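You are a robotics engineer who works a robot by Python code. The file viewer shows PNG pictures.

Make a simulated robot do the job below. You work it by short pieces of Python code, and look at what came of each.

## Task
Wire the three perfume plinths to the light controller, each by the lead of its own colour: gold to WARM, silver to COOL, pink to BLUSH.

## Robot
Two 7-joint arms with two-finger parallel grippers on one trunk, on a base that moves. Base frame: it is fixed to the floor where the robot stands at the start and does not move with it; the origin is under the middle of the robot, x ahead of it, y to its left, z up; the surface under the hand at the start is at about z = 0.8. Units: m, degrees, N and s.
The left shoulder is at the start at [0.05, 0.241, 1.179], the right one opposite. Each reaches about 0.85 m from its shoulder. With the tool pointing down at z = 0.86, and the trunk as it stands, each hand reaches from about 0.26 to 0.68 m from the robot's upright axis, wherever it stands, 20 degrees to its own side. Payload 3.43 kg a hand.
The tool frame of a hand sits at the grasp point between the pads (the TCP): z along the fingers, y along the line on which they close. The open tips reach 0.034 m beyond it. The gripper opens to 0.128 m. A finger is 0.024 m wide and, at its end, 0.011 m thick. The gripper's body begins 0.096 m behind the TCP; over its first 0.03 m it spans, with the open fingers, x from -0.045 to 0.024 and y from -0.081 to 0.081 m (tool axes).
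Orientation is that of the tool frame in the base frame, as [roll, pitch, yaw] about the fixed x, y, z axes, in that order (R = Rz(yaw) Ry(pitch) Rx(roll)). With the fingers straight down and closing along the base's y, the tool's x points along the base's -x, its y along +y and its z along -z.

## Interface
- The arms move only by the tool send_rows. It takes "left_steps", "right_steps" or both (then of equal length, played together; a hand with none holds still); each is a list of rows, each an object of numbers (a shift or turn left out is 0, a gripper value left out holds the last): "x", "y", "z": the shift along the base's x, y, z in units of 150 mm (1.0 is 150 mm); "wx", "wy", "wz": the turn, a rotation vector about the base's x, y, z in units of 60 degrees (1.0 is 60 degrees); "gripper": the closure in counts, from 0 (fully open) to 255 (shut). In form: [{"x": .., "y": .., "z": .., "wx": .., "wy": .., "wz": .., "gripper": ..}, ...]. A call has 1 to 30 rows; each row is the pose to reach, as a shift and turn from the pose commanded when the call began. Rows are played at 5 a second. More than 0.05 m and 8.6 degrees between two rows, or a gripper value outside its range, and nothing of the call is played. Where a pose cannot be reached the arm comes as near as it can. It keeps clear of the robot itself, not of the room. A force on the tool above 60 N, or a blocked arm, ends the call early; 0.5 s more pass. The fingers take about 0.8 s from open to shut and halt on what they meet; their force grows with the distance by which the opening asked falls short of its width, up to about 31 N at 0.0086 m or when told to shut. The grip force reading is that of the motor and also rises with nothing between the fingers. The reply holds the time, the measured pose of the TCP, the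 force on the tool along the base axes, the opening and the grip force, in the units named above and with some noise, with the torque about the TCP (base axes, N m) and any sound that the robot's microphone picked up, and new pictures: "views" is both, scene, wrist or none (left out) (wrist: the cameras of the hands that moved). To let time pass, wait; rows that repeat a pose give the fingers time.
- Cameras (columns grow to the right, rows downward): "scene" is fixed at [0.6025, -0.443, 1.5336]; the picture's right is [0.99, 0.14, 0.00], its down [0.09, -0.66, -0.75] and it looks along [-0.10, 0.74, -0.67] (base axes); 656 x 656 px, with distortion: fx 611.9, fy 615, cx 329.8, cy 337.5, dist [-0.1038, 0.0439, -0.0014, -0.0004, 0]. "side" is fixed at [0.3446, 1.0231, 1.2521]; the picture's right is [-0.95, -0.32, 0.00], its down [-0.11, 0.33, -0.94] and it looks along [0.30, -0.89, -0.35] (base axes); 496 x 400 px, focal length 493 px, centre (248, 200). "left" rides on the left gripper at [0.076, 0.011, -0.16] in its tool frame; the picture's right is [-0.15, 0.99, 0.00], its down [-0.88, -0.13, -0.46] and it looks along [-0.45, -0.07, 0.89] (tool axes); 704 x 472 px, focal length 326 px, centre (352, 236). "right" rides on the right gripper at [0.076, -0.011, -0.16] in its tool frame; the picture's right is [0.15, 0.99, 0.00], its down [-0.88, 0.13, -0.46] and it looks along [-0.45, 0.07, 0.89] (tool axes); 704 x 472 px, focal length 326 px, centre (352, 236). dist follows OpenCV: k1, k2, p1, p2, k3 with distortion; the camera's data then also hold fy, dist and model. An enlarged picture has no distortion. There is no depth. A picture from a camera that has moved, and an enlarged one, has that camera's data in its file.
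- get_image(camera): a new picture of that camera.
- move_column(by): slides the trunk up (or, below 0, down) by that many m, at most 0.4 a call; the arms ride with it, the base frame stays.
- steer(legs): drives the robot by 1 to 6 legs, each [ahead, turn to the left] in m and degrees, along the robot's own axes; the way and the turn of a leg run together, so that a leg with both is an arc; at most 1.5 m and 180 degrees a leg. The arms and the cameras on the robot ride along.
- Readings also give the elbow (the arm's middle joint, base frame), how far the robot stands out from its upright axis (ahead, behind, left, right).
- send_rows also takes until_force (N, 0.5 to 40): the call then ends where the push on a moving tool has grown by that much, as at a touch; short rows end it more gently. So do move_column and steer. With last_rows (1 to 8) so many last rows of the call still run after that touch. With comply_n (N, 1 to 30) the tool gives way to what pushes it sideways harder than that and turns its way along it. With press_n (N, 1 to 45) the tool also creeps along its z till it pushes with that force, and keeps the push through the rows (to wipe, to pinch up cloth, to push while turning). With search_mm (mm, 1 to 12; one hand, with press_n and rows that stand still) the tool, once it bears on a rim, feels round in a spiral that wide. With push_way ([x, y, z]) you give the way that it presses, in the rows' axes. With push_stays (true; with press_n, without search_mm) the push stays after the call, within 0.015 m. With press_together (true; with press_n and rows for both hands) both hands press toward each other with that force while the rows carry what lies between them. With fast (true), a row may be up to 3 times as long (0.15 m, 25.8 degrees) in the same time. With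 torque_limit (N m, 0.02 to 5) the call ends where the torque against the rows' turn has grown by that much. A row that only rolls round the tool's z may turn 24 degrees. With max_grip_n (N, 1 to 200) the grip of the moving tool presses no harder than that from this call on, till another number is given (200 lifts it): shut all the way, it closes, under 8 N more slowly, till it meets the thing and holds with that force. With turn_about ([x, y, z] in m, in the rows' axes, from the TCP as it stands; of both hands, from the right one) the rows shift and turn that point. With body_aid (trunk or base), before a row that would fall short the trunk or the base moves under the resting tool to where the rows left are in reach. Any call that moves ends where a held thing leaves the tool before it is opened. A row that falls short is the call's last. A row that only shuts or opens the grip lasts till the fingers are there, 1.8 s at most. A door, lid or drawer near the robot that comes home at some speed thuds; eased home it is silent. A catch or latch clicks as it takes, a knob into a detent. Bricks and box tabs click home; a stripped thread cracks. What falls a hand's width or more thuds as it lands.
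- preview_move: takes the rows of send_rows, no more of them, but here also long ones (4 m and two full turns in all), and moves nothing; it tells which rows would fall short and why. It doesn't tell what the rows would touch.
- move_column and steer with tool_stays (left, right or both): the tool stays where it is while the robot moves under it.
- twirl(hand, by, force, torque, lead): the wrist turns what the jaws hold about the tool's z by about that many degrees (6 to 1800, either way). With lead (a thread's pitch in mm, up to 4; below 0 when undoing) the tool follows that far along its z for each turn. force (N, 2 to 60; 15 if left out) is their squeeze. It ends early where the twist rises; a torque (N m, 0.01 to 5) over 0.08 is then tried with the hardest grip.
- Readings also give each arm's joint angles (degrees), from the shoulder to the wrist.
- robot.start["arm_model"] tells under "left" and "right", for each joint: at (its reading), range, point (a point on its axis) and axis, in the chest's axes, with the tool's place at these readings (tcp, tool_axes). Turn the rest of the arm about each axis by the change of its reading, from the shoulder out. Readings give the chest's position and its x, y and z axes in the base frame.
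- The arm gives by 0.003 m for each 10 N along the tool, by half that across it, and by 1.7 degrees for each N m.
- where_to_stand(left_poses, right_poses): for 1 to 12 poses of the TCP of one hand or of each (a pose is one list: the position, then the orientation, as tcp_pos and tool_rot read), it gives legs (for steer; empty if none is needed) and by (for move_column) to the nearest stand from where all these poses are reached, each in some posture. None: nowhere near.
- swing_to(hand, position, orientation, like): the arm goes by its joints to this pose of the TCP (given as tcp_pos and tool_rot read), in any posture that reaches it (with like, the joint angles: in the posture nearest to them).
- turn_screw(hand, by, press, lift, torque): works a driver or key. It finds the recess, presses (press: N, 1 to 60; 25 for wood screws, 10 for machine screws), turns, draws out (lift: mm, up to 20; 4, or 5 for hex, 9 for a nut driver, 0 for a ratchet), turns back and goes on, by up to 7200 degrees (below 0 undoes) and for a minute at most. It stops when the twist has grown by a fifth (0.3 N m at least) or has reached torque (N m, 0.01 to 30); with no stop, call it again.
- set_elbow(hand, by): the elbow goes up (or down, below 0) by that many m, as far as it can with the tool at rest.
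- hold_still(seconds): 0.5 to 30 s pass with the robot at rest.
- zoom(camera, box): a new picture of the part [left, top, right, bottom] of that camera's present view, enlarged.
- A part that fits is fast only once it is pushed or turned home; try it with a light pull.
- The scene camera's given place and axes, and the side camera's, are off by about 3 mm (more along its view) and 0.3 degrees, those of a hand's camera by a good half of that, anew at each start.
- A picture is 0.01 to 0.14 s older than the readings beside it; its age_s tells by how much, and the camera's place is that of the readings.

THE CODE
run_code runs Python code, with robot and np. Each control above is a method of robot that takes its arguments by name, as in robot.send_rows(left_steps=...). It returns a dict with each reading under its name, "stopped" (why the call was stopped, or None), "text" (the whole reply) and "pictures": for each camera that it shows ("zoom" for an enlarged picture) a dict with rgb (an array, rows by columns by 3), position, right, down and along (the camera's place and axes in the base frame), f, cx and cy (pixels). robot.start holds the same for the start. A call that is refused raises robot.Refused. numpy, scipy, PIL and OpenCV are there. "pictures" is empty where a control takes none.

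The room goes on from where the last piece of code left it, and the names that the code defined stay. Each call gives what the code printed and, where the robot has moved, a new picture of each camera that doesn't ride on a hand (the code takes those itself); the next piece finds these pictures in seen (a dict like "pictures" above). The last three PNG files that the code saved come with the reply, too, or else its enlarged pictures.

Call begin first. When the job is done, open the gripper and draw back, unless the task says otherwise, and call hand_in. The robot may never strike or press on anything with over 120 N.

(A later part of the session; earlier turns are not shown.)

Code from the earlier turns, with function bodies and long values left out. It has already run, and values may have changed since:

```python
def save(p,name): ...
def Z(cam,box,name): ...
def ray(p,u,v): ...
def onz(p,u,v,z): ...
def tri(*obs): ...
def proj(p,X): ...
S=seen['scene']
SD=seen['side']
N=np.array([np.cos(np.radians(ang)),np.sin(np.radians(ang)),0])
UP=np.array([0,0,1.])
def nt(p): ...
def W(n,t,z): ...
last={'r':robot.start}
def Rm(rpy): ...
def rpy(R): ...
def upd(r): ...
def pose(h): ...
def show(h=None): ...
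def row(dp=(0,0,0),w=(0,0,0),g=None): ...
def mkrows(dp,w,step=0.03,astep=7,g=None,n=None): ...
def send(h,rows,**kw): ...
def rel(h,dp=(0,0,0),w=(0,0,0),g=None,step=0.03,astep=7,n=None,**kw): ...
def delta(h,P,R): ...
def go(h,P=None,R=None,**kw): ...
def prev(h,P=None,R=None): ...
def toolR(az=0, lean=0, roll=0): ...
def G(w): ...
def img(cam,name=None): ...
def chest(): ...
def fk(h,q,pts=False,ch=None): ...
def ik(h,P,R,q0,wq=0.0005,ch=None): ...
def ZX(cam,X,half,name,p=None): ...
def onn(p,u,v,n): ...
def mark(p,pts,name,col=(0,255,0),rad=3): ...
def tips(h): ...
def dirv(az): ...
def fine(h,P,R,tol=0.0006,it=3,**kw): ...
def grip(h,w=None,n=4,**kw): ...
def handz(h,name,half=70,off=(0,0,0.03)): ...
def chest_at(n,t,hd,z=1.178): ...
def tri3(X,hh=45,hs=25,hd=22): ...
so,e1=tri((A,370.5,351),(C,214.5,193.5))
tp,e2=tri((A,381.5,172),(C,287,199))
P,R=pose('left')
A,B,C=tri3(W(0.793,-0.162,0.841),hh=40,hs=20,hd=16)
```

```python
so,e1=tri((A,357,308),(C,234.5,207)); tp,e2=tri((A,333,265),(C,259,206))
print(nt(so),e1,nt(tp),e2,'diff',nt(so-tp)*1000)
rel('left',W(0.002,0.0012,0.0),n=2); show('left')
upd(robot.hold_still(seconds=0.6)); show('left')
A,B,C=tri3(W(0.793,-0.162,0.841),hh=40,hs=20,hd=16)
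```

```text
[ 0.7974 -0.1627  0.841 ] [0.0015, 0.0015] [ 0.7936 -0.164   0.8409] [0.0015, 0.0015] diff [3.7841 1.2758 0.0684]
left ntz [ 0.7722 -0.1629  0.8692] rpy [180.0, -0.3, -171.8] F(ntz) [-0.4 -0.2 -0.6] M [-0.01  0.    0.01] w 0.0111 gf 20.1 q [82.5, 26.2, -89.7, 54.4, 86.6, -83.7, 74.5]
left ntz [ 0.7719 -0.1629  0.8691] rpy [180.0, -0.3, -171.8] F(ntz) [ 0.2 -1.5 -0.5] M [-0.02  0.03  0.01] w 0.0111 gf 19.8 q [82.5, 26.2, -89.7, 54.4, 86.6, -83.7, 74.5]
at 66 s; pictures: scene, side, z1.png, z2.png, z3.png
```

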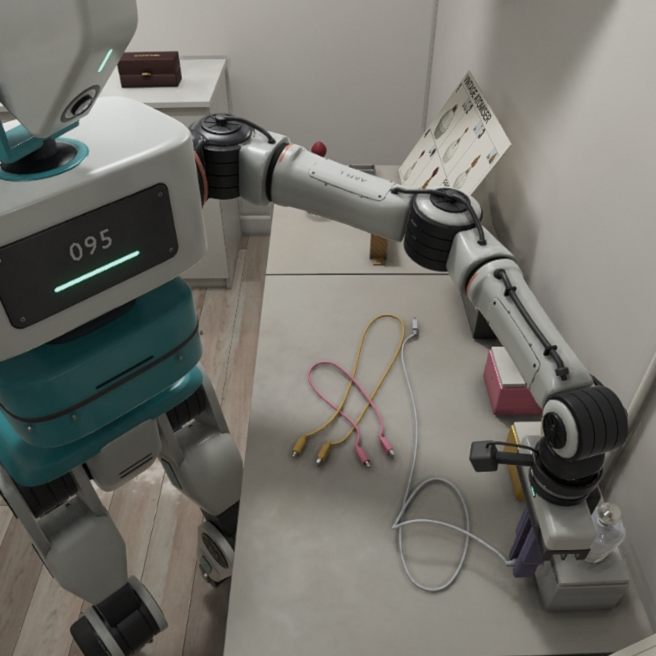

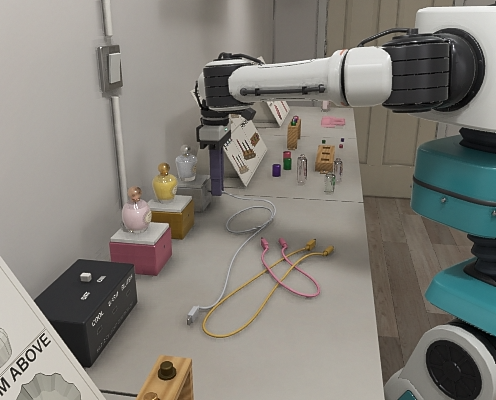

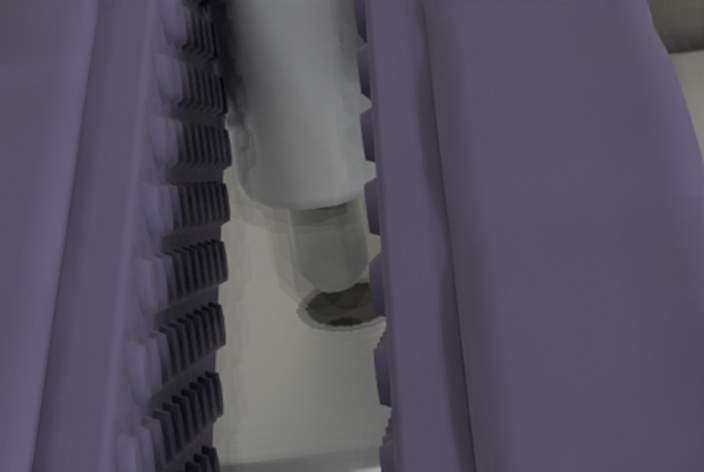

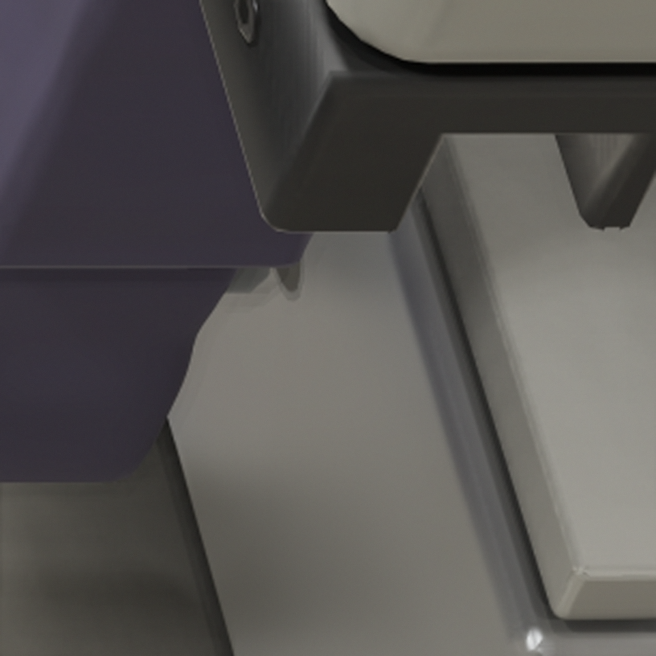

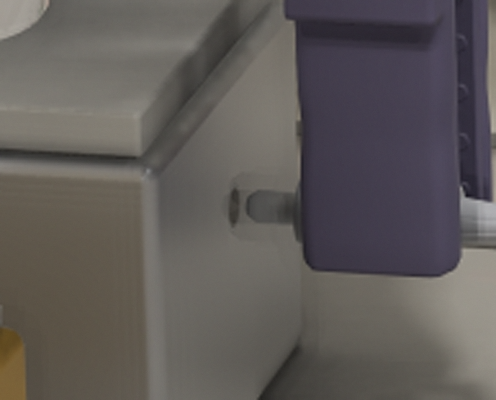

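```python
def st(h='left'):
    r=last['r']; p,R=pose(h); print('ntz mm',(nt(p)*1000).round(1),'F',nt(r[h+'_wrist_force']).round(1),'M',nt(r[h+'_moment']).round(2),'w',r[h+'_grip_width'],r[h+'_gripper_force'],[l for l in r['text'].split('\n') if 'sound' in l or 'heard' in l or 'click' in l],r['stopped'] or '')
def stepn(d,h='left',hold=3,**kw):
    r=send(h,[row(W(*(np.array(d)/1000)))]*(1+hold),**kw); st(h); return nt(r[h+'_wrist_force'])
stepn((0.5,1.1,0))
for i in range(6):
    F=stepn((1,0,0))
    if F[0]<-2.5: break
print(last['r']['text'])
A,B,C=tri3(W(0.793,-0.162,0.841),hh=40,hs=20,hd=16)
```

```text
ntz mm [ 772.2 -163.2  868.9] F [-1.1  0.8  0. ] M [ 0.02  0.01 -0.01] w 0.0111 19.5 [] 
ntz mm [ 774.5 -162.1  869.3] F [-0.2 -0.3  0.2] M [0.   0.02 0.01] w 0.0111 20.4 [] 
ntz mm [ 773.9 -162.7  868.5] F [-1.4 -0.2  0.3] M [-0.01  0.05  0.  ] w 0.0111 20.0 [] 
ntz mm [ 775.3 -161.7  869.7] F [-2.3 -0.4 -2. ] M [-0.03  0.1  -0.02] w 0.0111 20.2 [] 
ntz mm [ 775.3 -161.7  869.7] F [-2.5 -0.4 -1.7] M [0.   0.14 0.01] w 0.0111 20.2 [] 
ntz mm [ 777.5 -162.7  869.2] F [-3.6 -0.7 -0.2] M [-0.02  0.13 -0.01] w 0.0111 19.9 [] 
time: 71.1
left_tcp_pos: [0.7928, -0.05, 0.8692]
left_tool_rot: [-179.9, -0.6, -171.9]
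left_wrist_force: [-3.5, -1.2, -0.2]
left_mean force: [-3.98, -1.46, -0.35]
left_moment: [-0.04, 0.13, -0.01]
left_grip_width: 0.0111
left_gripper_force: 19.9
left_joint angles: [82.4, 26.0, -89.4, 52.8, 86.9, -83.7, 73.0]
left_elbow: [0.6478, 0.2131, 1.139]
right_tcp_pos: [0.0799, -0.3569, 1.0491]
right_tool_rot: [180.0, 0.1, 142.0]
right_wrist_force: [0.4, 0.5, 1.3]
right_mean force: [0.04, -0.22, -0.25]
right_moment: [0.01, 0.02, -0.03]
right_grip_width: 0.1281
right_gripper_force: 0.1
right_joint angles: [113.7, 106.3, -84.5, 130.0, 103.9, -115.6, 26.5]
right_elbow: [-0.1829, -0.2872, 1.1516]
left joints allow a turn about the tool's z of: [240.0, -100.0]
trunk travel left (down, up): [-0.347, 0.055]
robot x, y, heading: [0.167, 0.1364, -37.9]
stands out: [0.672, 0.28, 0.418, 0.604]
chest position: [0.1658, 0.1354, 1.1771]
chest axes: [[0.788, -0.6157, 0.0001], [0.6157, 0.788, 0.0003], [-0.0003, -0.0001, 1.0]]
at 71 s; pictures: scene, side, z1.png, z2.png, z3.png
```

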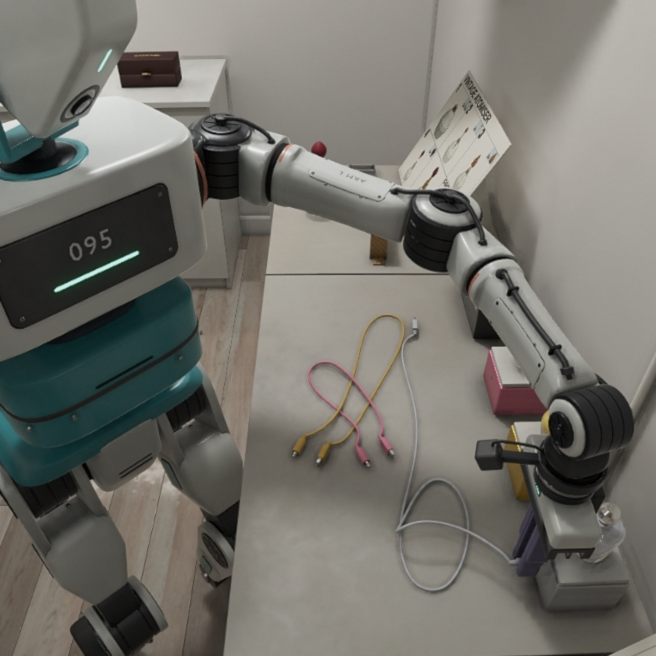

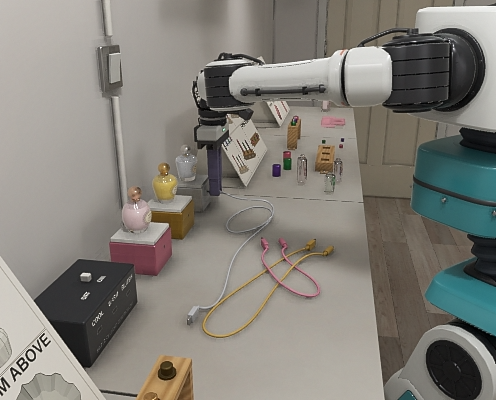

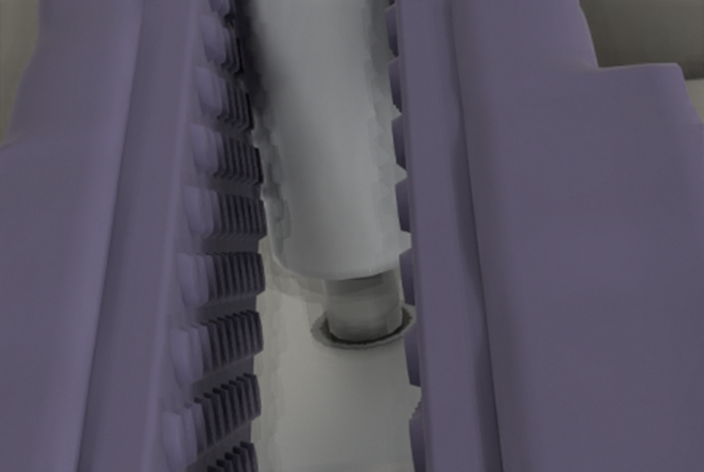

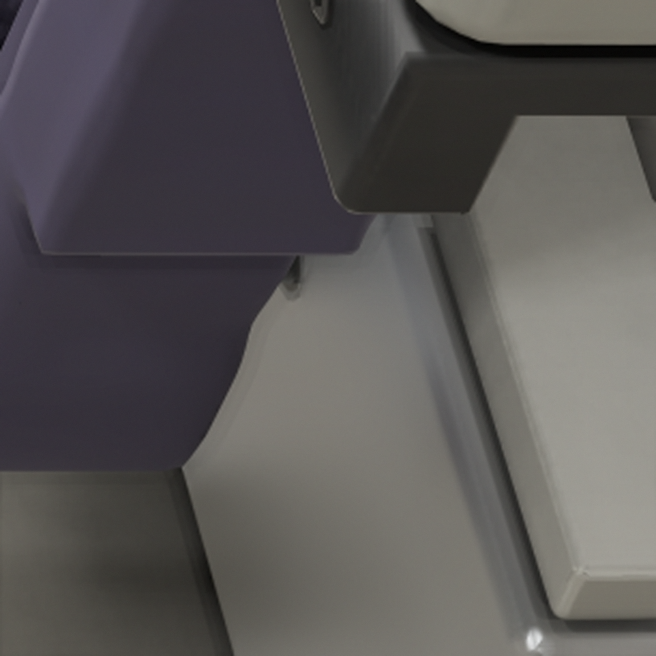

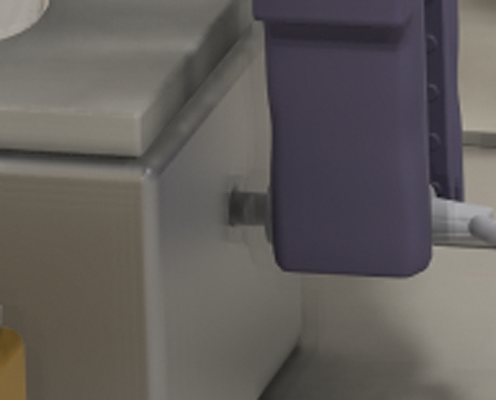

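```python
def st(h='left'):
    r=last['r']; p,R=pose(h); F=nt(r.get(h+'_mean force',r[h+'_wrist_force']))
    extra={k:v for k,v in r.items() if k not in KEYS and 'mean' not in k and 'allow' not in k}
    print('ntz mm',(nt(p)*1000).round(1),'F',F.round(1),'M',nt(r[h+'_moment']).round(2),'w',r[h+'_grip_width'],r[h+'_gripper_force'],extra or '',r['stopped'] or ''); return F
KEYS=set(last['r'].keys())
def stepn(d,h='left',hold=3,**kw):
    r=send(h,[row(W(*(np.array(d)/1000)))]*(1+hold),**kw); return st(h)
for i in range(5):
    F=stepn((1,0,0))
    if F[0]<-10: break
A,B,C=tri3(W(0.793,-0.162,0.841),hh=40,hs=20,hd=16)
```

```text
ntz mm [ 777.  -163.9  868.3] F [-5.   0.6 -0. ] M [ 0.02  0.15 -0.01] w 0.0111 19.9  
ntz mm [ 777.3 -163.8  868.4] F [-5.5  0.9  0. ] M [0.05 0.1  0.  ] w 0.0111 19.9  
ntz mm [ 777.4 -163.8  868.4] F [-5.9  0.3 -1.8] M [0.   0.21 0.02] w 0.0111 19.7  
ntz mm [ 778.2 -163.7  869.7] F [-6.8  1.1 -1.5] M [-0.    0.25  0.01] w 0.0111 19.9  
ntz mm [ 777.9 -163.2  868.4] F [-8.4  1.4  0.1] M [0.04 0.25 0.04] w 0.0111 20.4
at 76 s; pictures: scene, side, z1.png, z2.png, z3.png
```

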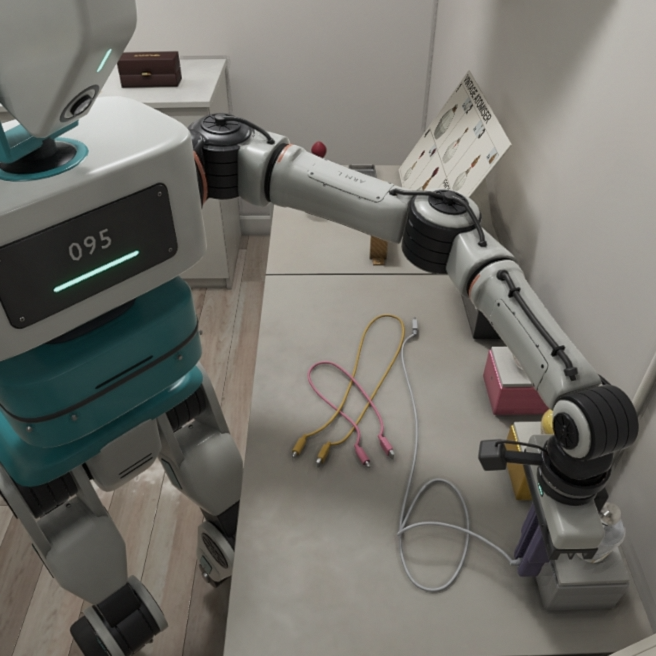

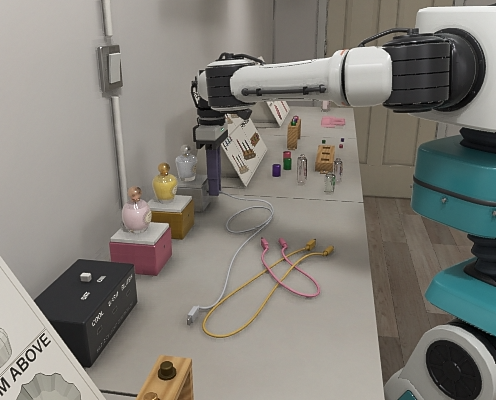

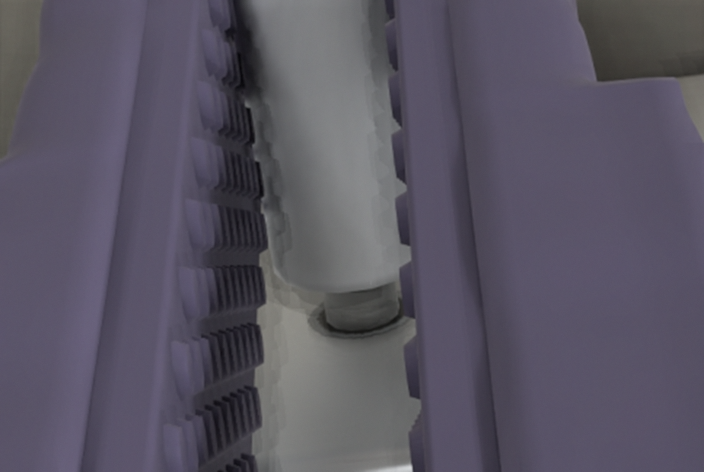

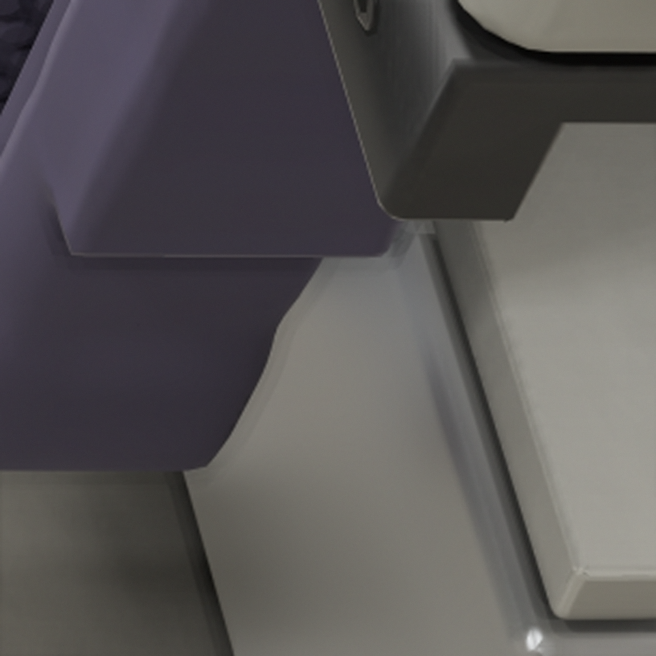

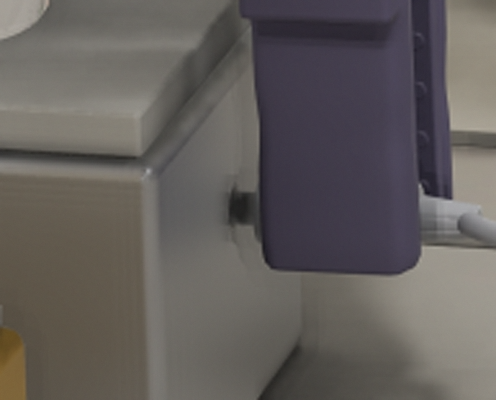

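```python
for i in range(5):
    F=stepn((1,0,0)); print(last['r']['left_tool_rot'])
    if F[0]<-14: break
A,B,C=tri3(W(0.793,-0.162,0.841),hh=40,hs=20,hd=16)
```

```text
ntz mm [ 778.1 -163.2  868.4] F [-9.6  1.7  0.6] M [0.04 0.2  0.04] w 0.0111 18.9  
[179.8, -1.1, -171.8]
ntz mm [ 779.1 -162.3  869.4] F [-10.5   1.8   0.9] M [0.04 0.3  0.02] w 0.0111 20.2  
[179.9, -1.2, -171.9]
ntz mm [ 779.6 -162.3  869.4] F [-11.3   1.8   0.3] M [0.07 0.29 0.05] w 0.0111 19.8  
[179.8, -1.3, -171.8]
ntz mm [ 780.  -163.2  869.2] F [-11.9   4.1   0.7] M [0.1  0.34 0.11] w 0.0111 20.1  
[179.7, -1.3, -171.7]
ntz mm [ 782.9 -163.1  869.3] F [-9.3  1.8  1.7] M [0.06 0.23 0.04] w 0.0111 19.9 {'heard': 'snap'} 
[-180.0, -1.1, -171.9]
at 80 s; pictures: scene, side, z1.png, z2.png, z3.png
```

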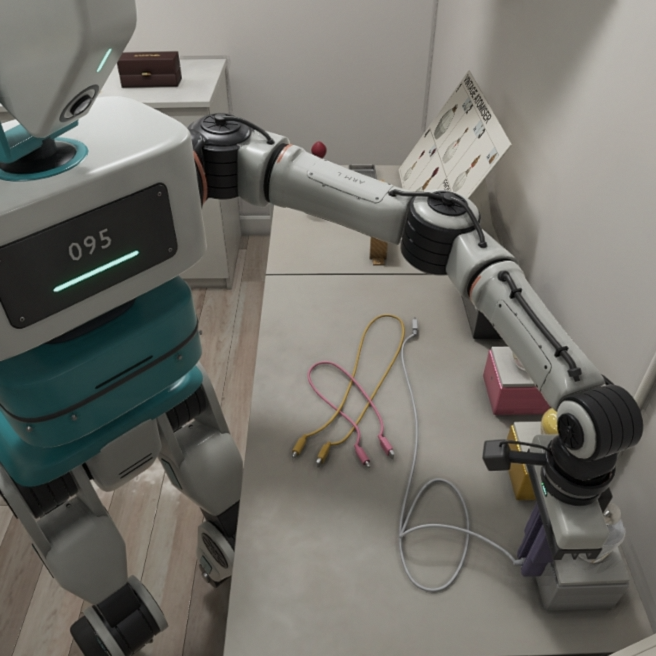

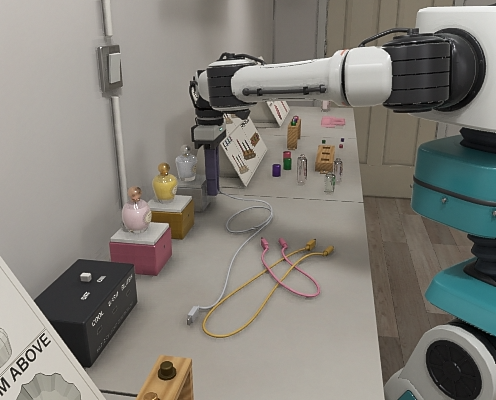

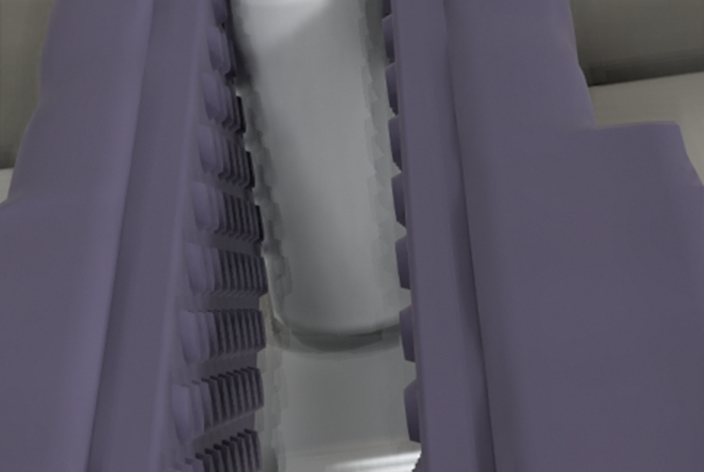

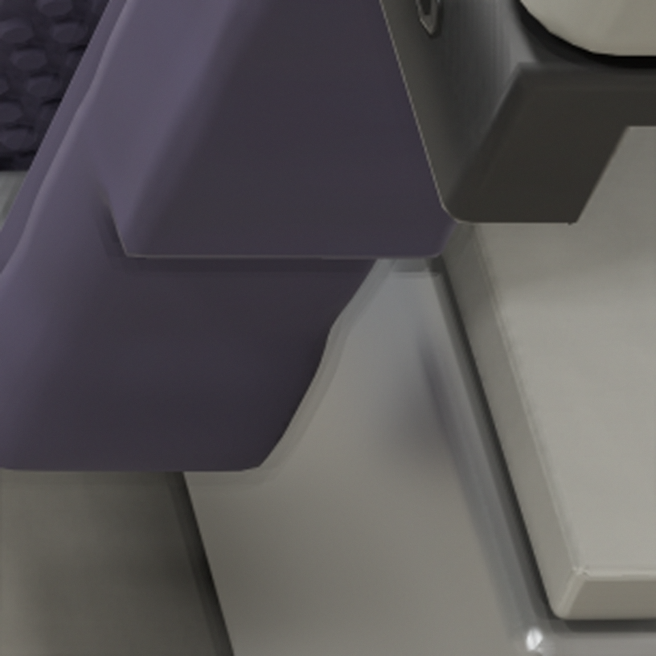

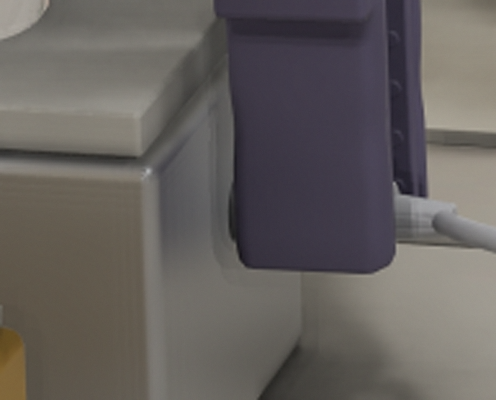

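```python
for i in range(2): F=stepn((1,0,0))
for i in range(20):
    F=stepn((-1.5 if F[0]<-3 else -0.8,0,0))
    if F[0]>2.0: break
A,B,C=tri3(W(0.793,-0.162,0.841),hh=40,hs=20,hd=16)
```

```text
ntz mm [ 783.8 -163.   868.6] F [-9.6  1.4  0. ] M [0.05 0.28 0.03] w 0.0111 20.2  
ntz mm [ 783.9 -163.1  868.7] F [-12.    2.7   0.6] M [0.04 0.3  0.08] w 0.0111 19.9  
ntz mm [ 783.8 -163.   868.6] F [-10.5   1.6  -0. ] M [0.03 0.29 0.06] w 0.0111 19.8  
ntz mm [ 783.7 -163.   868.5] F [-7.8  1.3 -0.3] M [0.03 0.22 0.04] w 0.0111 19.8  
ntz mm [ 783.6 -163.   868.5] F [-3.9 -0.1 -2.1] M [0.   0.15 0.  ] w 0.0111 20.3  
ntz mm [ 783.6 -163.   868.4] F [-2.8  0.1 -0.6] M [-0.01  0.12 -0.02] w 0.0111 20.5  
ntz mm [ 783.4 -163.1  868.4] F [-1.1  1.6  0. ] M [0.04 0.08 0.06] w 0.0111 19.8  
ntz mm [ 783.4 -163.   868.3] F [ 1.6  0.7 -0.4] M [-0.01 -0.01  0.03] w 0.0111 20.0  
ntz mm [ 783.5 -162.2  869.4] F [ 4.9 -0.4 -1.8] M [ 0.01 -0.08 -0.01] w 0.0111 20.0
at 88 s; pictures: scene, side, z1.png, z2.png, z3.png
```

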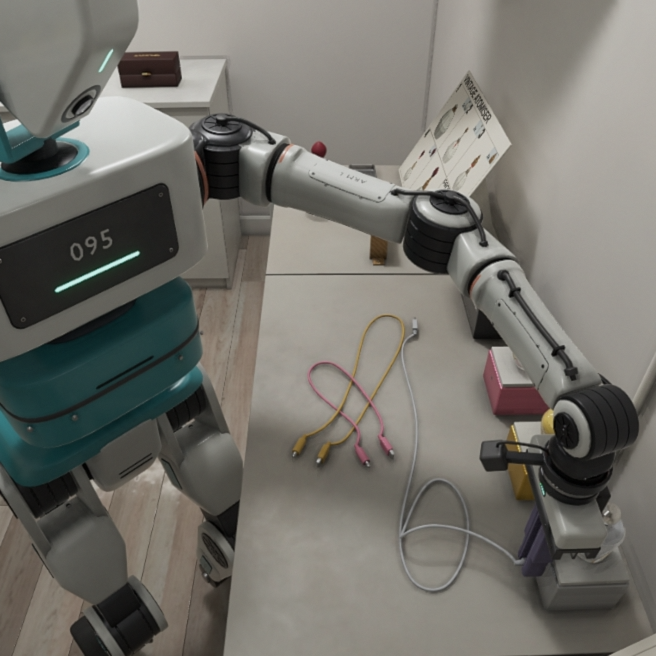

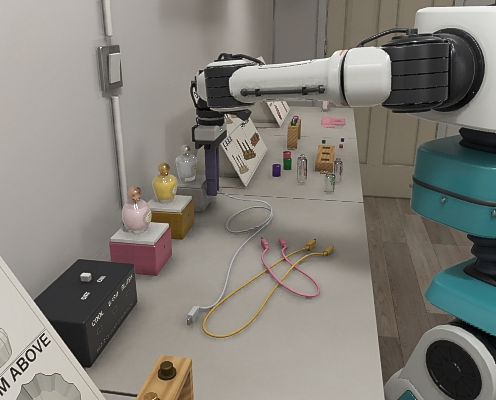

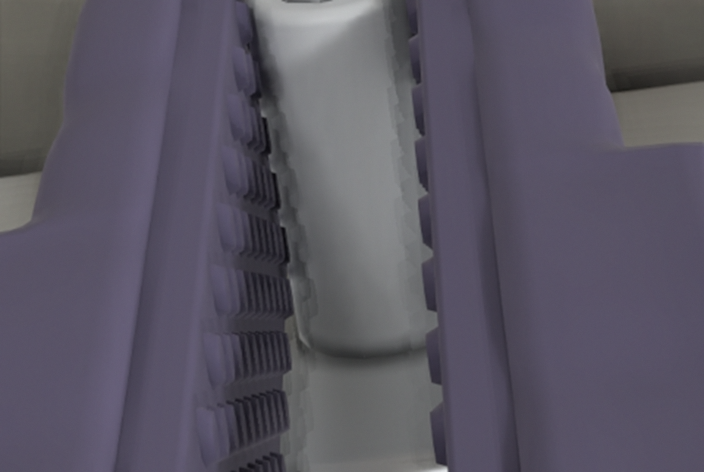

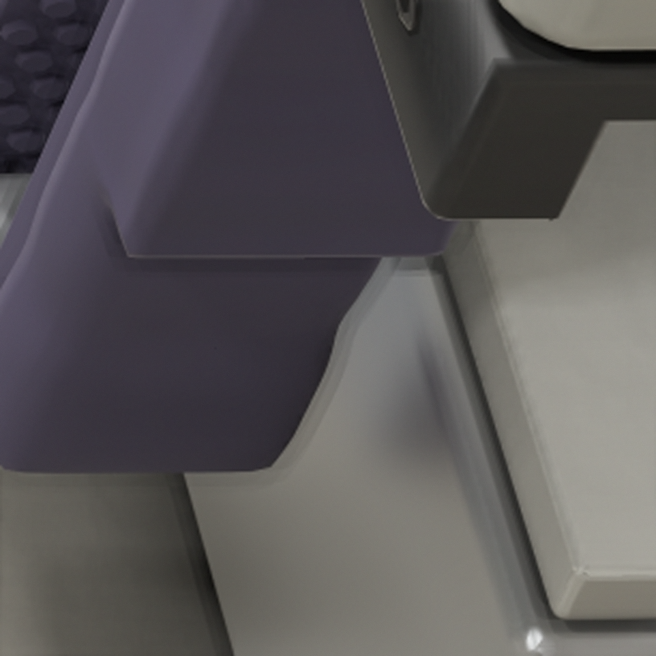

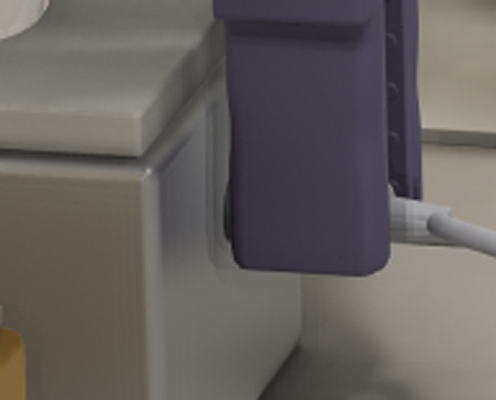

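```python
for i in range(4):
    F=stepn((0.8,0,0))
    if F[0]<1.2: break
grip('left',0.028); st()
rel('left',W(-0.004,0,0.0),n=2); rel('left',W(-0.008,0,0.04),step=0.01); st()
rel('left',W(-0.03,0.0,0.03),step=0.015); st()
A,B,C=tri3(W(0.785,-0.162,0.841),hh=50,hs=30,hd=20)
```

```text
ntz mm [ 783.5 -162.2  869.4] F [ 2.7  0.3 -0.1] M [ 0.01 -0.08 -0.01] w 0.0111 19.4  
ntz mm [ 783.5 -162.2  869.4] F [ 2.5  0.3 -0.5] M [ 0.01 -0.03  0.01] w 0.0111 19.9  
ntz mm [ 783.7 -162.2  869.5] F [-1.5  1.1  0.4] M [0.03 0.08 0.03] w 0.0111 19.5  
ntz mm [ 784.2 -163.4  868.8] F [-0.8  0.3  0.2] M [ 0.03 -0.    0.01] w 0.028 0.0  
ntz mm [ 773.7 -161.2  911.4] F [-0.6 -0.2 -0.6] M [-0.   -0.03  0.  ] w 0.028 0.1  
ntz mm [ 742.6 -162.5  938.8] F [-0.4 -0.7  0. ] M [-0.01  0.04 -0.01] w 0.028 0.1
at 96 s; pictures: scene, side, z1.png, z2.png, z3.png
```

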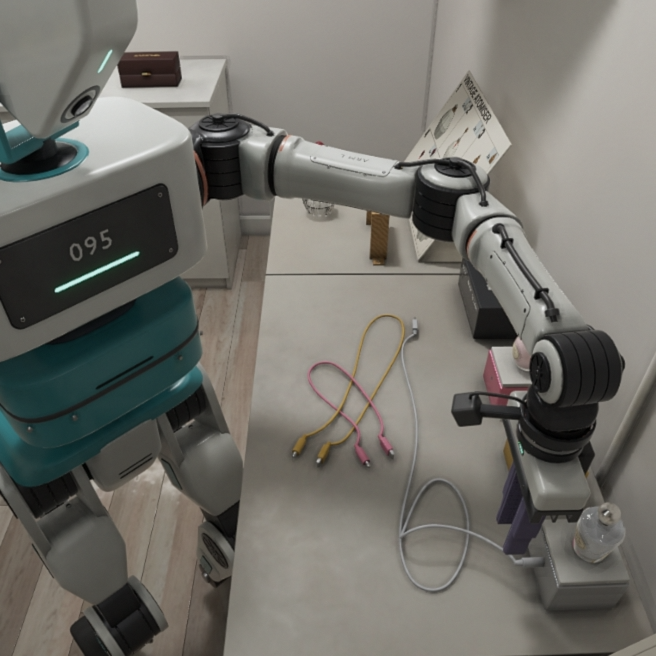

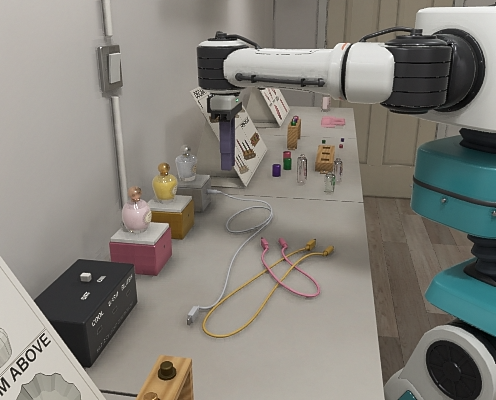

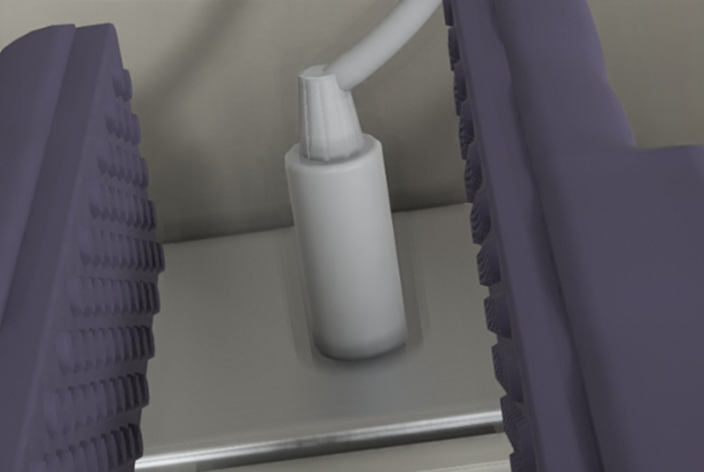

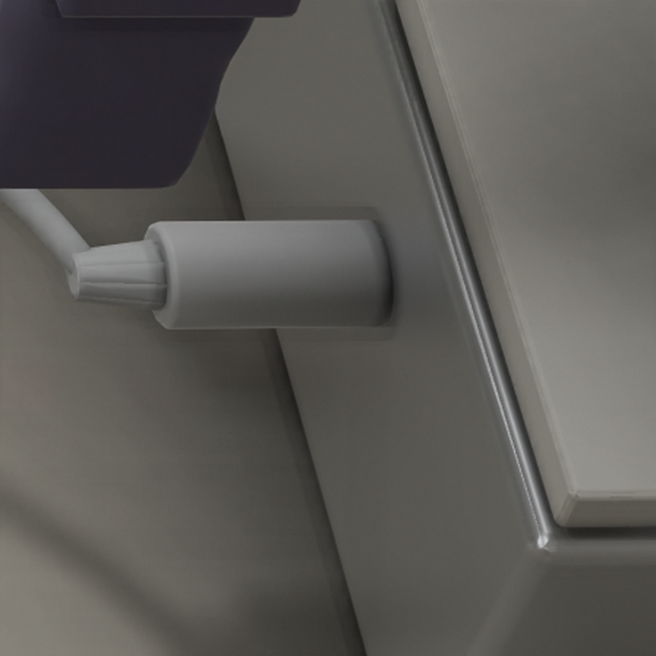

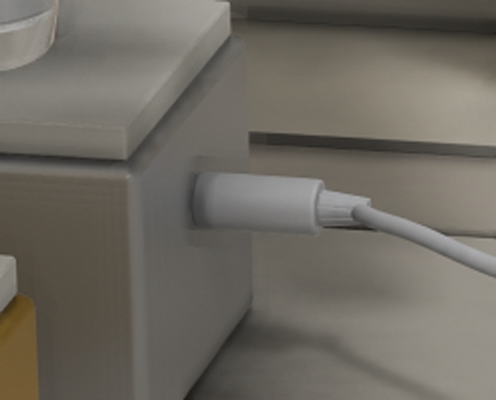

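```python
go('left',W(0.68,0.05,0.96),toolR(0,0))
r=upd(robot.steer(legs=[[0,22]],tool_stays='left')); print(r['stopped'],r['robot x, y, heading']); show('left')
qL=last['r']['left_joint angles']
for P,R in [(W(0.693,0.32,0.84),toolR(84,0)),(W(0.693,0.32,0.84),toolR(84,0,45)),(W(0.693,0.32,0.84),toolR(84,0,-45)),(W(0.785,0.425,0.87),toolR(0,0)),(W(0.785,0.0,0.87),toolR(0,0)),(W(0.49,0.05,0.836),toolR(-110,0))]:
    q,e1,e2=ik('left',P,R,qL); print(q,e1,e2,nt(fk('left',q,True)[2][3]))
go('left',W(0.693,0.32,0.93),toolR(84,0),g=G(0.04)); go('left',W(0.693,0.32,0.875),toolR(84,0),step=0.015); show('left')
A=ZX('left',W(0.693,0.322,0.81),70,'z1.png')
```

```text
None [0.1646, 0.1381, -16.6]
left ntz [0.6812 0.0467 0.9584] rpy [179.7, 0.1, -172.2] F(ntz) [-0.2  0.5  0.2] M [0.   0.02 0.02] w 0.028 gf 0.0 q [91.9, 34.8, -88.5, 95.9, 91.6, -92.7, 85.5]
[ 80.   80.4 -97.  112.   82.  -75.1 141.7] 0.0 0.0 [0.5215 0.5538 1.1558]
[  74.7   51.4  -96.7   58.   110.8 -110.1  115.6] 0.0 0.0 [0.6099 0.4328 1.1132]
[-23.9  10.7  22.7 137.8  12.3 -73.  100.5] 0.0 0.0 [0.2623 0.4127 0.886 ]
[ 83.8  81.  -94.4  86.1  89.7 -79.3  30.1] 0.0 0.0 [0.5199 0.5553 1.1617]
[ 84.1  19.2 -91.9  57.9  87.3 -83.8  63.9] 0.0 0.0 [0.6358 0.259  1.1391]
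[  84.4   27.1 -105.3  124.5   75.6  -78.3   14.4] 0.0 0.0 [0.6396 0.3023 1.1375]
left ntz [0.6923 0.3192 0.8755] rpy [-180.0, 0.0, -87.6] F(ntz) [-0.6  0.8  0.2] M [ 0.02 -0.02  0.01] w 0.0399 gf 0.0 q [79.3, 81.7, -90.4, 113.6, 84.1, -80.5, 141.4]
at 106 s; pictures: scene, side, z1.png
```

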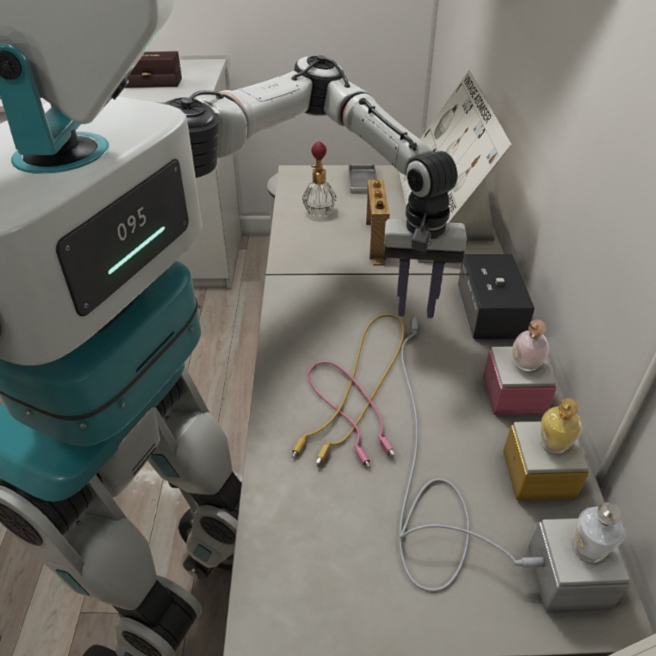

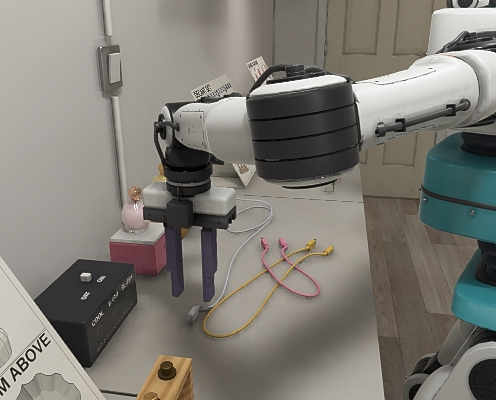

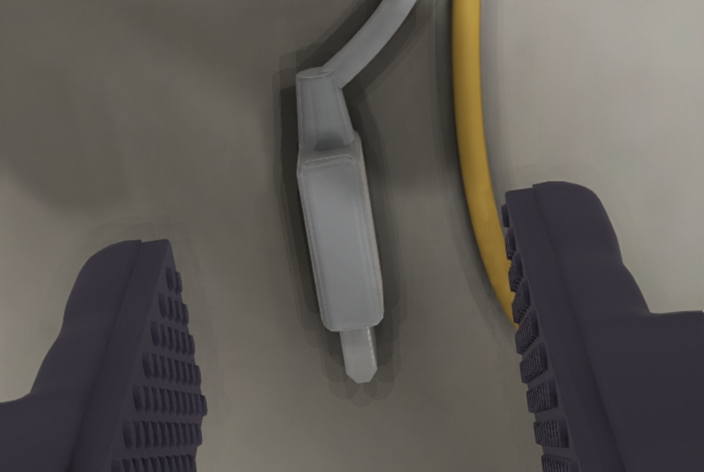

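```python
def axis_from(p,fr,bk,z):
    F=np.mean([onz(p,*uv,z) for uv in fr],0); Bk=np.mean([onz(p,*uv,z) for uv in bk],0)
    dd=nt(F-Bk); az=np.degrees(np.arctan2(dd[1],dd[0]))
    print('front',nt(F),'back',nt(Bk),'len',np.linalg.norm(dd).round(4),'az',az.round(1),'width',np.linalg.norm(onz(p,*fr[0],z)-onz(p,*fr[-1],z)).round(4)); return F,Bk,az
F,Bk,az=axis_from(A,[(325,332),(380,324)],[(299,166),(359,158)],0.8165)
def tipover(c,az,side,h='left',w=0.04,dist=0.012,gap=0.003,zt=0.011):
    # side=+1: finger on tool's left (+s) pushes toward -s
    f=dirv(az); s=np.cross(UP,f)*side; R=toolR(az,0)
    P=c-s*(w/2-0.0043-gap); P[2]=0.8345+zt
    go(h,P+0.02*UP,R,g=G(w),step=0.015); go(h,P,R,step=0.005); st(h)
    rows=[row(-s*gap*0.5),row(-s*gap)]+[row(-s*(gap+dist*k/6)+UP*0.0045*np.sin(np.pi/2*k/6)) for k in range(1,7)]
    send(h,rows+rows[-1:]); st(h)
tipover((F+Bk)/2,az,+1)
A=ZX('left',W(0.70,0.322,0.81),70,'z1.png'); C=ZX('side',W(0.70,0.322,0.81),35,'z2.png',SD)
```

```text
front [0.696  0.3333 0.8165] back [0.6931 0.3087 0.8165] len 0.0247 az 83.3 width 0.008
ntz mm [708.3 322.  846.2] F [-0.1 -0.2  0.1] M [-0.05  0.03 -0.03] w 0.0399 0.0  
ntz mm [724.1 320.  849.7] F [-0.2  0.5  0.4] M [-0.03 -0.01  0.  ] w 0.0399 0.0
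at 110 s; pictures: scene, side, z1.png, z2.png
```

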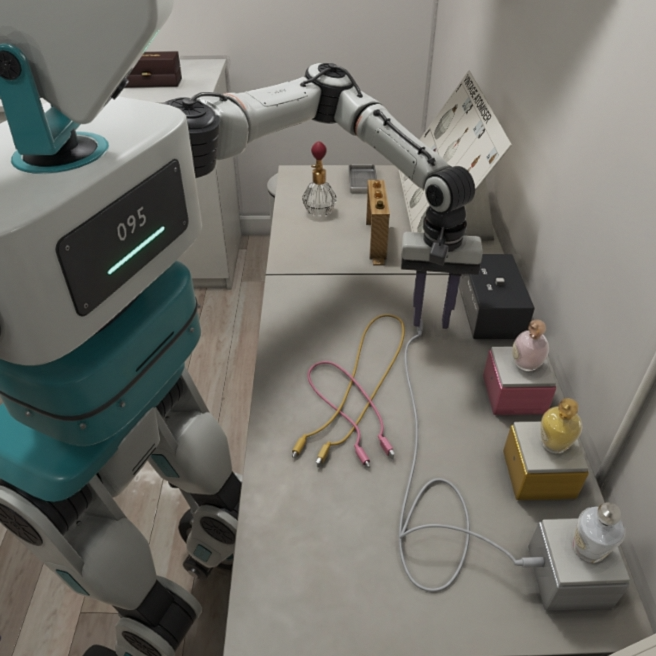

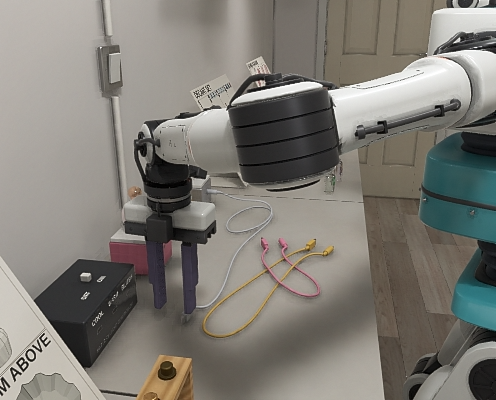

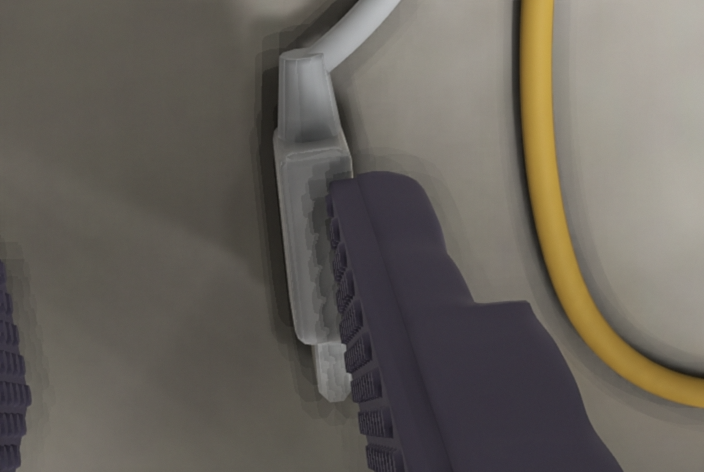

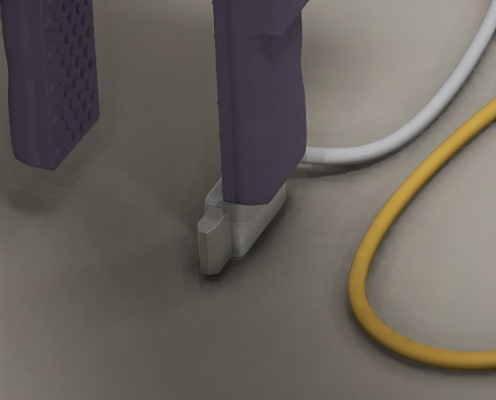

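```python
rel('left',[0,0,0.06],step=0.015); go('left',W(0.58,0.25,1.05),toolR(0,0)); show()
qL=last['r']['left_joint angles']; qR=[90,45,-90,100,90,-90,60]
for hd in [0,10,20,30]:
    ch=chest_at(0.183,0.113,hd); print('heading',hd)
    print('  pick silver R',ik('right',W(0.70,0.345,0.836),toolR(84,0),qR,ch=ch))
    for H in [W(0.60,0.15,0.92),W(0.62,0.22,0.92)]:
        RA=toolR(0,0,45); RB=toolR(0,8,-45)
        print('  A',ik('right',H+0.013*N-0.028*RA[:,2],RA,qR,ch=ch)); print('  B',ik('left',H-0.016*N-0.026*RB[:,2],RB,qL,ch=ch))
    print('  COOL L',ik('left',W(0.778,0.425,0.868),toolR(0,8),qL,ch=ch))
```

```text
left ntz [0.5798 0.2504 1.0489] rpy [-179.9, 0.4, -172.0] F(ntz) [ 0.  -0.6  0.3] M [ 0.02 -0.   -0.01] w 0.0399 gf 0.0 q [100.4, 75.1, -75.1, 133.4, 109.3, -105.8, 86.1]
right ntz [ 0.2121 -0.3884  1.049 ] rpy [-179.9, 0.1, 163.3] F(ntz) [-0.1  0.  -0.3] M [0.01 0.02 0.01] w 0.1281 gf 0.0 q [109.6, 105.9, -80.6, 129.7, 104.7, -114.9, 26.5]
heading 0
  pick silver R (array([ 75.6, -20. , -90. ,  44.3,  76. , -70.1, -18.8]), np.float64(0.0434), np.float64(13.7))
  A (array([ 70.3,  38.1, -78.8, 106.5,  95.8, -52.5,  59.8]), np.float64(0.0), np.float64(0.0))
  B (array([ 68. ,  56.1, -80. , 123.5,  87.7, -45.5,  64.6]), np.float64(0.0), np.float64(0.0))
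  A (array([ 71.2,  24.7, -78.9,  96.2,  91.7, -53. ,  63.7]), np.float64(0.0), np.float64(0.0))
  B (array([ 68. ,  65.7, -79. , 118.5, 103.6, -46.9,  44.7]), np.float64(0.0), np.float64(0.0))
  COOL L (array([ 82.1,  42.2, -91. ,  70. ,  82.7, -75.1,  28.9]), np.float64(0.0), np.float64(0.0))
heading 10
  pick silver R (array([ 77.5, -20. , -90. ,  32.1,  79.7, -76.8, -21.1]), np.float64(0.0172), np.float64(5.7))
  A (array([ 71.3,  53.5, -81.5, 116.5,  94.4, -46.7,  65.3]), np.float64(0.0), np.float64(0.0))
  B (array([ 67.9,  41.1, -78.2, 114. ,  90.3, -51. ,  58.5]), np.float64(0.0), np.float64(0.0))
  A (array([ 71. ,  39.4, -79.6, 107. ,  88.6, -49. ,  71.3]), np.float64(0.0), np.float64(0.0))
  B (array([ 66.7,  49. , -74.8, 108.9, 101.9, -54.4,  42.6]), np.float64(0.0), np.float64(0.0))
  COOL L (array([ 83. ,  22.8, -91.8,  52.9,  84.7, -75. ,  21. ]), np.float64(0.0), np.float64(0.0))
heading 20
  pick silver R (array([ 79.7, -12.3, -94.3,  32.5,  86.3, -80.4, -18.5]), np.float64(0.0), np.float64(0.0))
  A (array([ 74.4,  69.7, -87.4, 125.6,  93.5, -40.2,  68.8]), np.float64(0.0), np.float64(0.0))
  B (array([ 68.5,  27. , -78. , 103.9,  93.2, -55.4,  51.5]), np.float64(0.0), np.float64(0.0))
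  A (array([ 71.6,  54.8, -81.9, 117. ,  86. , -44.1,  77.8]), np.float64(0.0), np.float64(0.0))
  B (array([ 67.6,  33.3, -74.2,  98.3, 101.9, -60.1,  38.1]), np.float64(0.0), np.float64(0.0))
  COOL L (array([ 83.1,  -2.6, -92.6,  22. ,  88.8, -74.8,   4.9]), np.float64(0.0), np.float64(0.0))
heading 30
  pick silver R (array([ 80.7,   8.5, -94.7,  56.8,  85.5, -79.9,  -5. ]), np.float64(0.0), np.float64(0.0))
  A (array([ 80.3,  86.7, -96.5, 133.5,  93.1, -35.3,  69.2]), np.float64(0.0), np.float64(0.0))
  B (array([ 69.1,  13.5, -78.4,  93.2,  96.3, -59.4,  43.9]), np.float64(0.0), np.float64(0.0))
  A (array([ 74.5,  71.1, -87.6, 126. ,  83.8, -38.2,  82.7]), np.float64(0.0), np.float64(0.0))
  B (array([ 69. ,  18.4, -74.7,  86.6, 103. , -64.9,  32. ]), np.float64(0.0), np.float64(0.0))
  COOL L (array([ 80.3, -19.5, -64.5,   7.5,  60.6, -71.3,  -3.6]), np.float64(0.0167), np.float64(5.3))
at 114 s; pictures: scene, side
```

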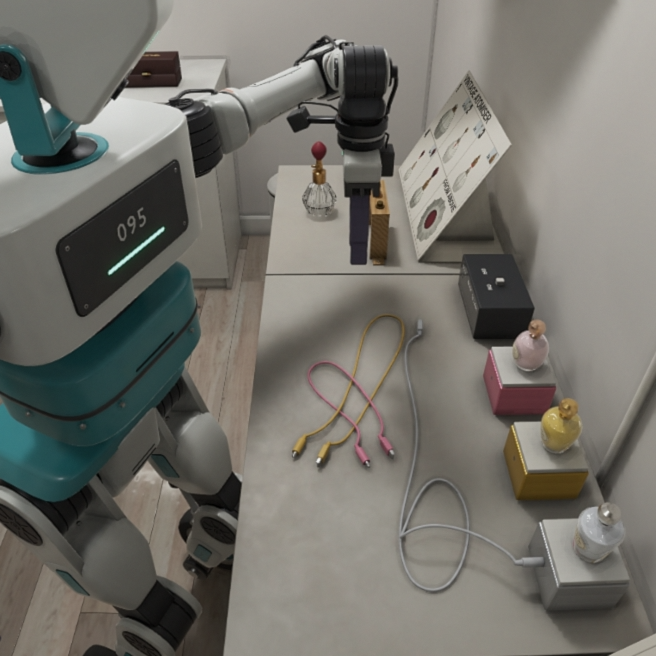

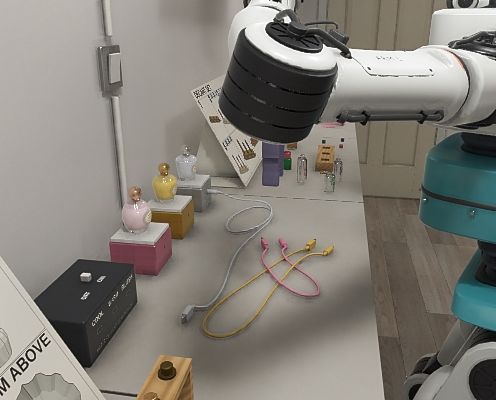

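```python
r=upd(robot.steer(legs=[[0,51]])); print(r['stopped'],r['robot x, y, heading']); show()
prev('right',W(0.70,0.335,0.90),toolR(84,0))
```

```text
None [0.1667, 0.1338, 33.1]
left ntz [0.3343 0.5025 1.0488] rpy [-179.9, 0.3, -121.8] F(ntz) [-0.3  1.   0.5] M [ 0.03  0.04 -0.03] w 0.0399 gf 0.1 q [100.3, 75.0, -75.0, 133.4, 109.3, -105.8, 86.4]
right ntz [ 0.5839 -0.189   1.0487] rpy [180.0, 0.0, -146.7] F(ntz) [-0.2 -0.2  0.9] M [ 0.02 -0.02  0.01] w 0.1281 gf 0.1 q [109.5, 105.9, -80.6, 129.7, 104.6, -114.8, 26.4]
every row is in reach
at 116 s; pictures: scene, side
```

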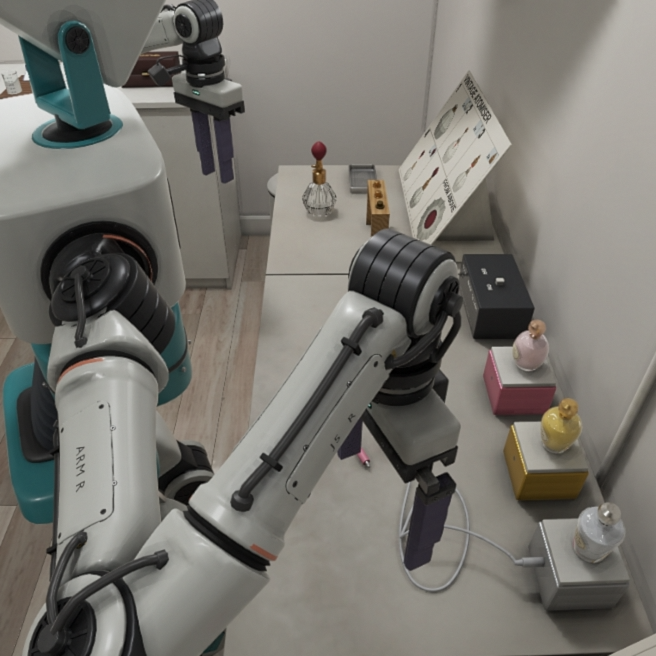

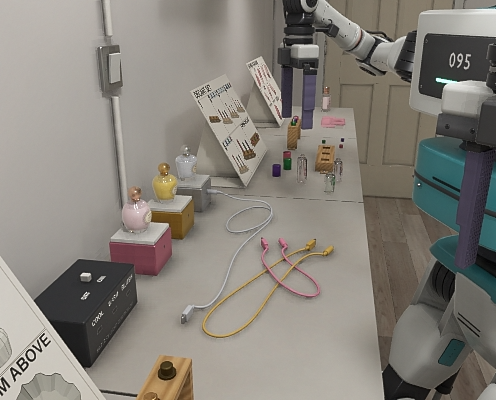

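```python
go('right',W(0.69,0.30,0.98),toolR(80,0),g=G(0.026)); go('right',W(0.70,0.335,0.875),toolR(84,0),step=0.015); show('right')
A=ZX('right',W(0.70,0.325,0.81),70,'z1.png'); C=ZX('side',W(0.70,0.322,0.81),35,'z2.png',SD)
h=handz('right','z3.png',70,(0,0,0.034)); mark(h,tips('right'),'z3.png')
```

```text
right ntz [0.6983 0.3372 0.8758] rpy [179.9, 0.3, -87.8] F(ntz) [ 0.1 -0.6  0.5] M [-0.03 -0.01  0.01] w 0.0262 gf 0.1 q [82.9, 2.2, -90.6, 52.8, 85.0, -84.7, -8.0]
at 122 s; pictures: scene, side, z1.png, z2.png, z3.png
```

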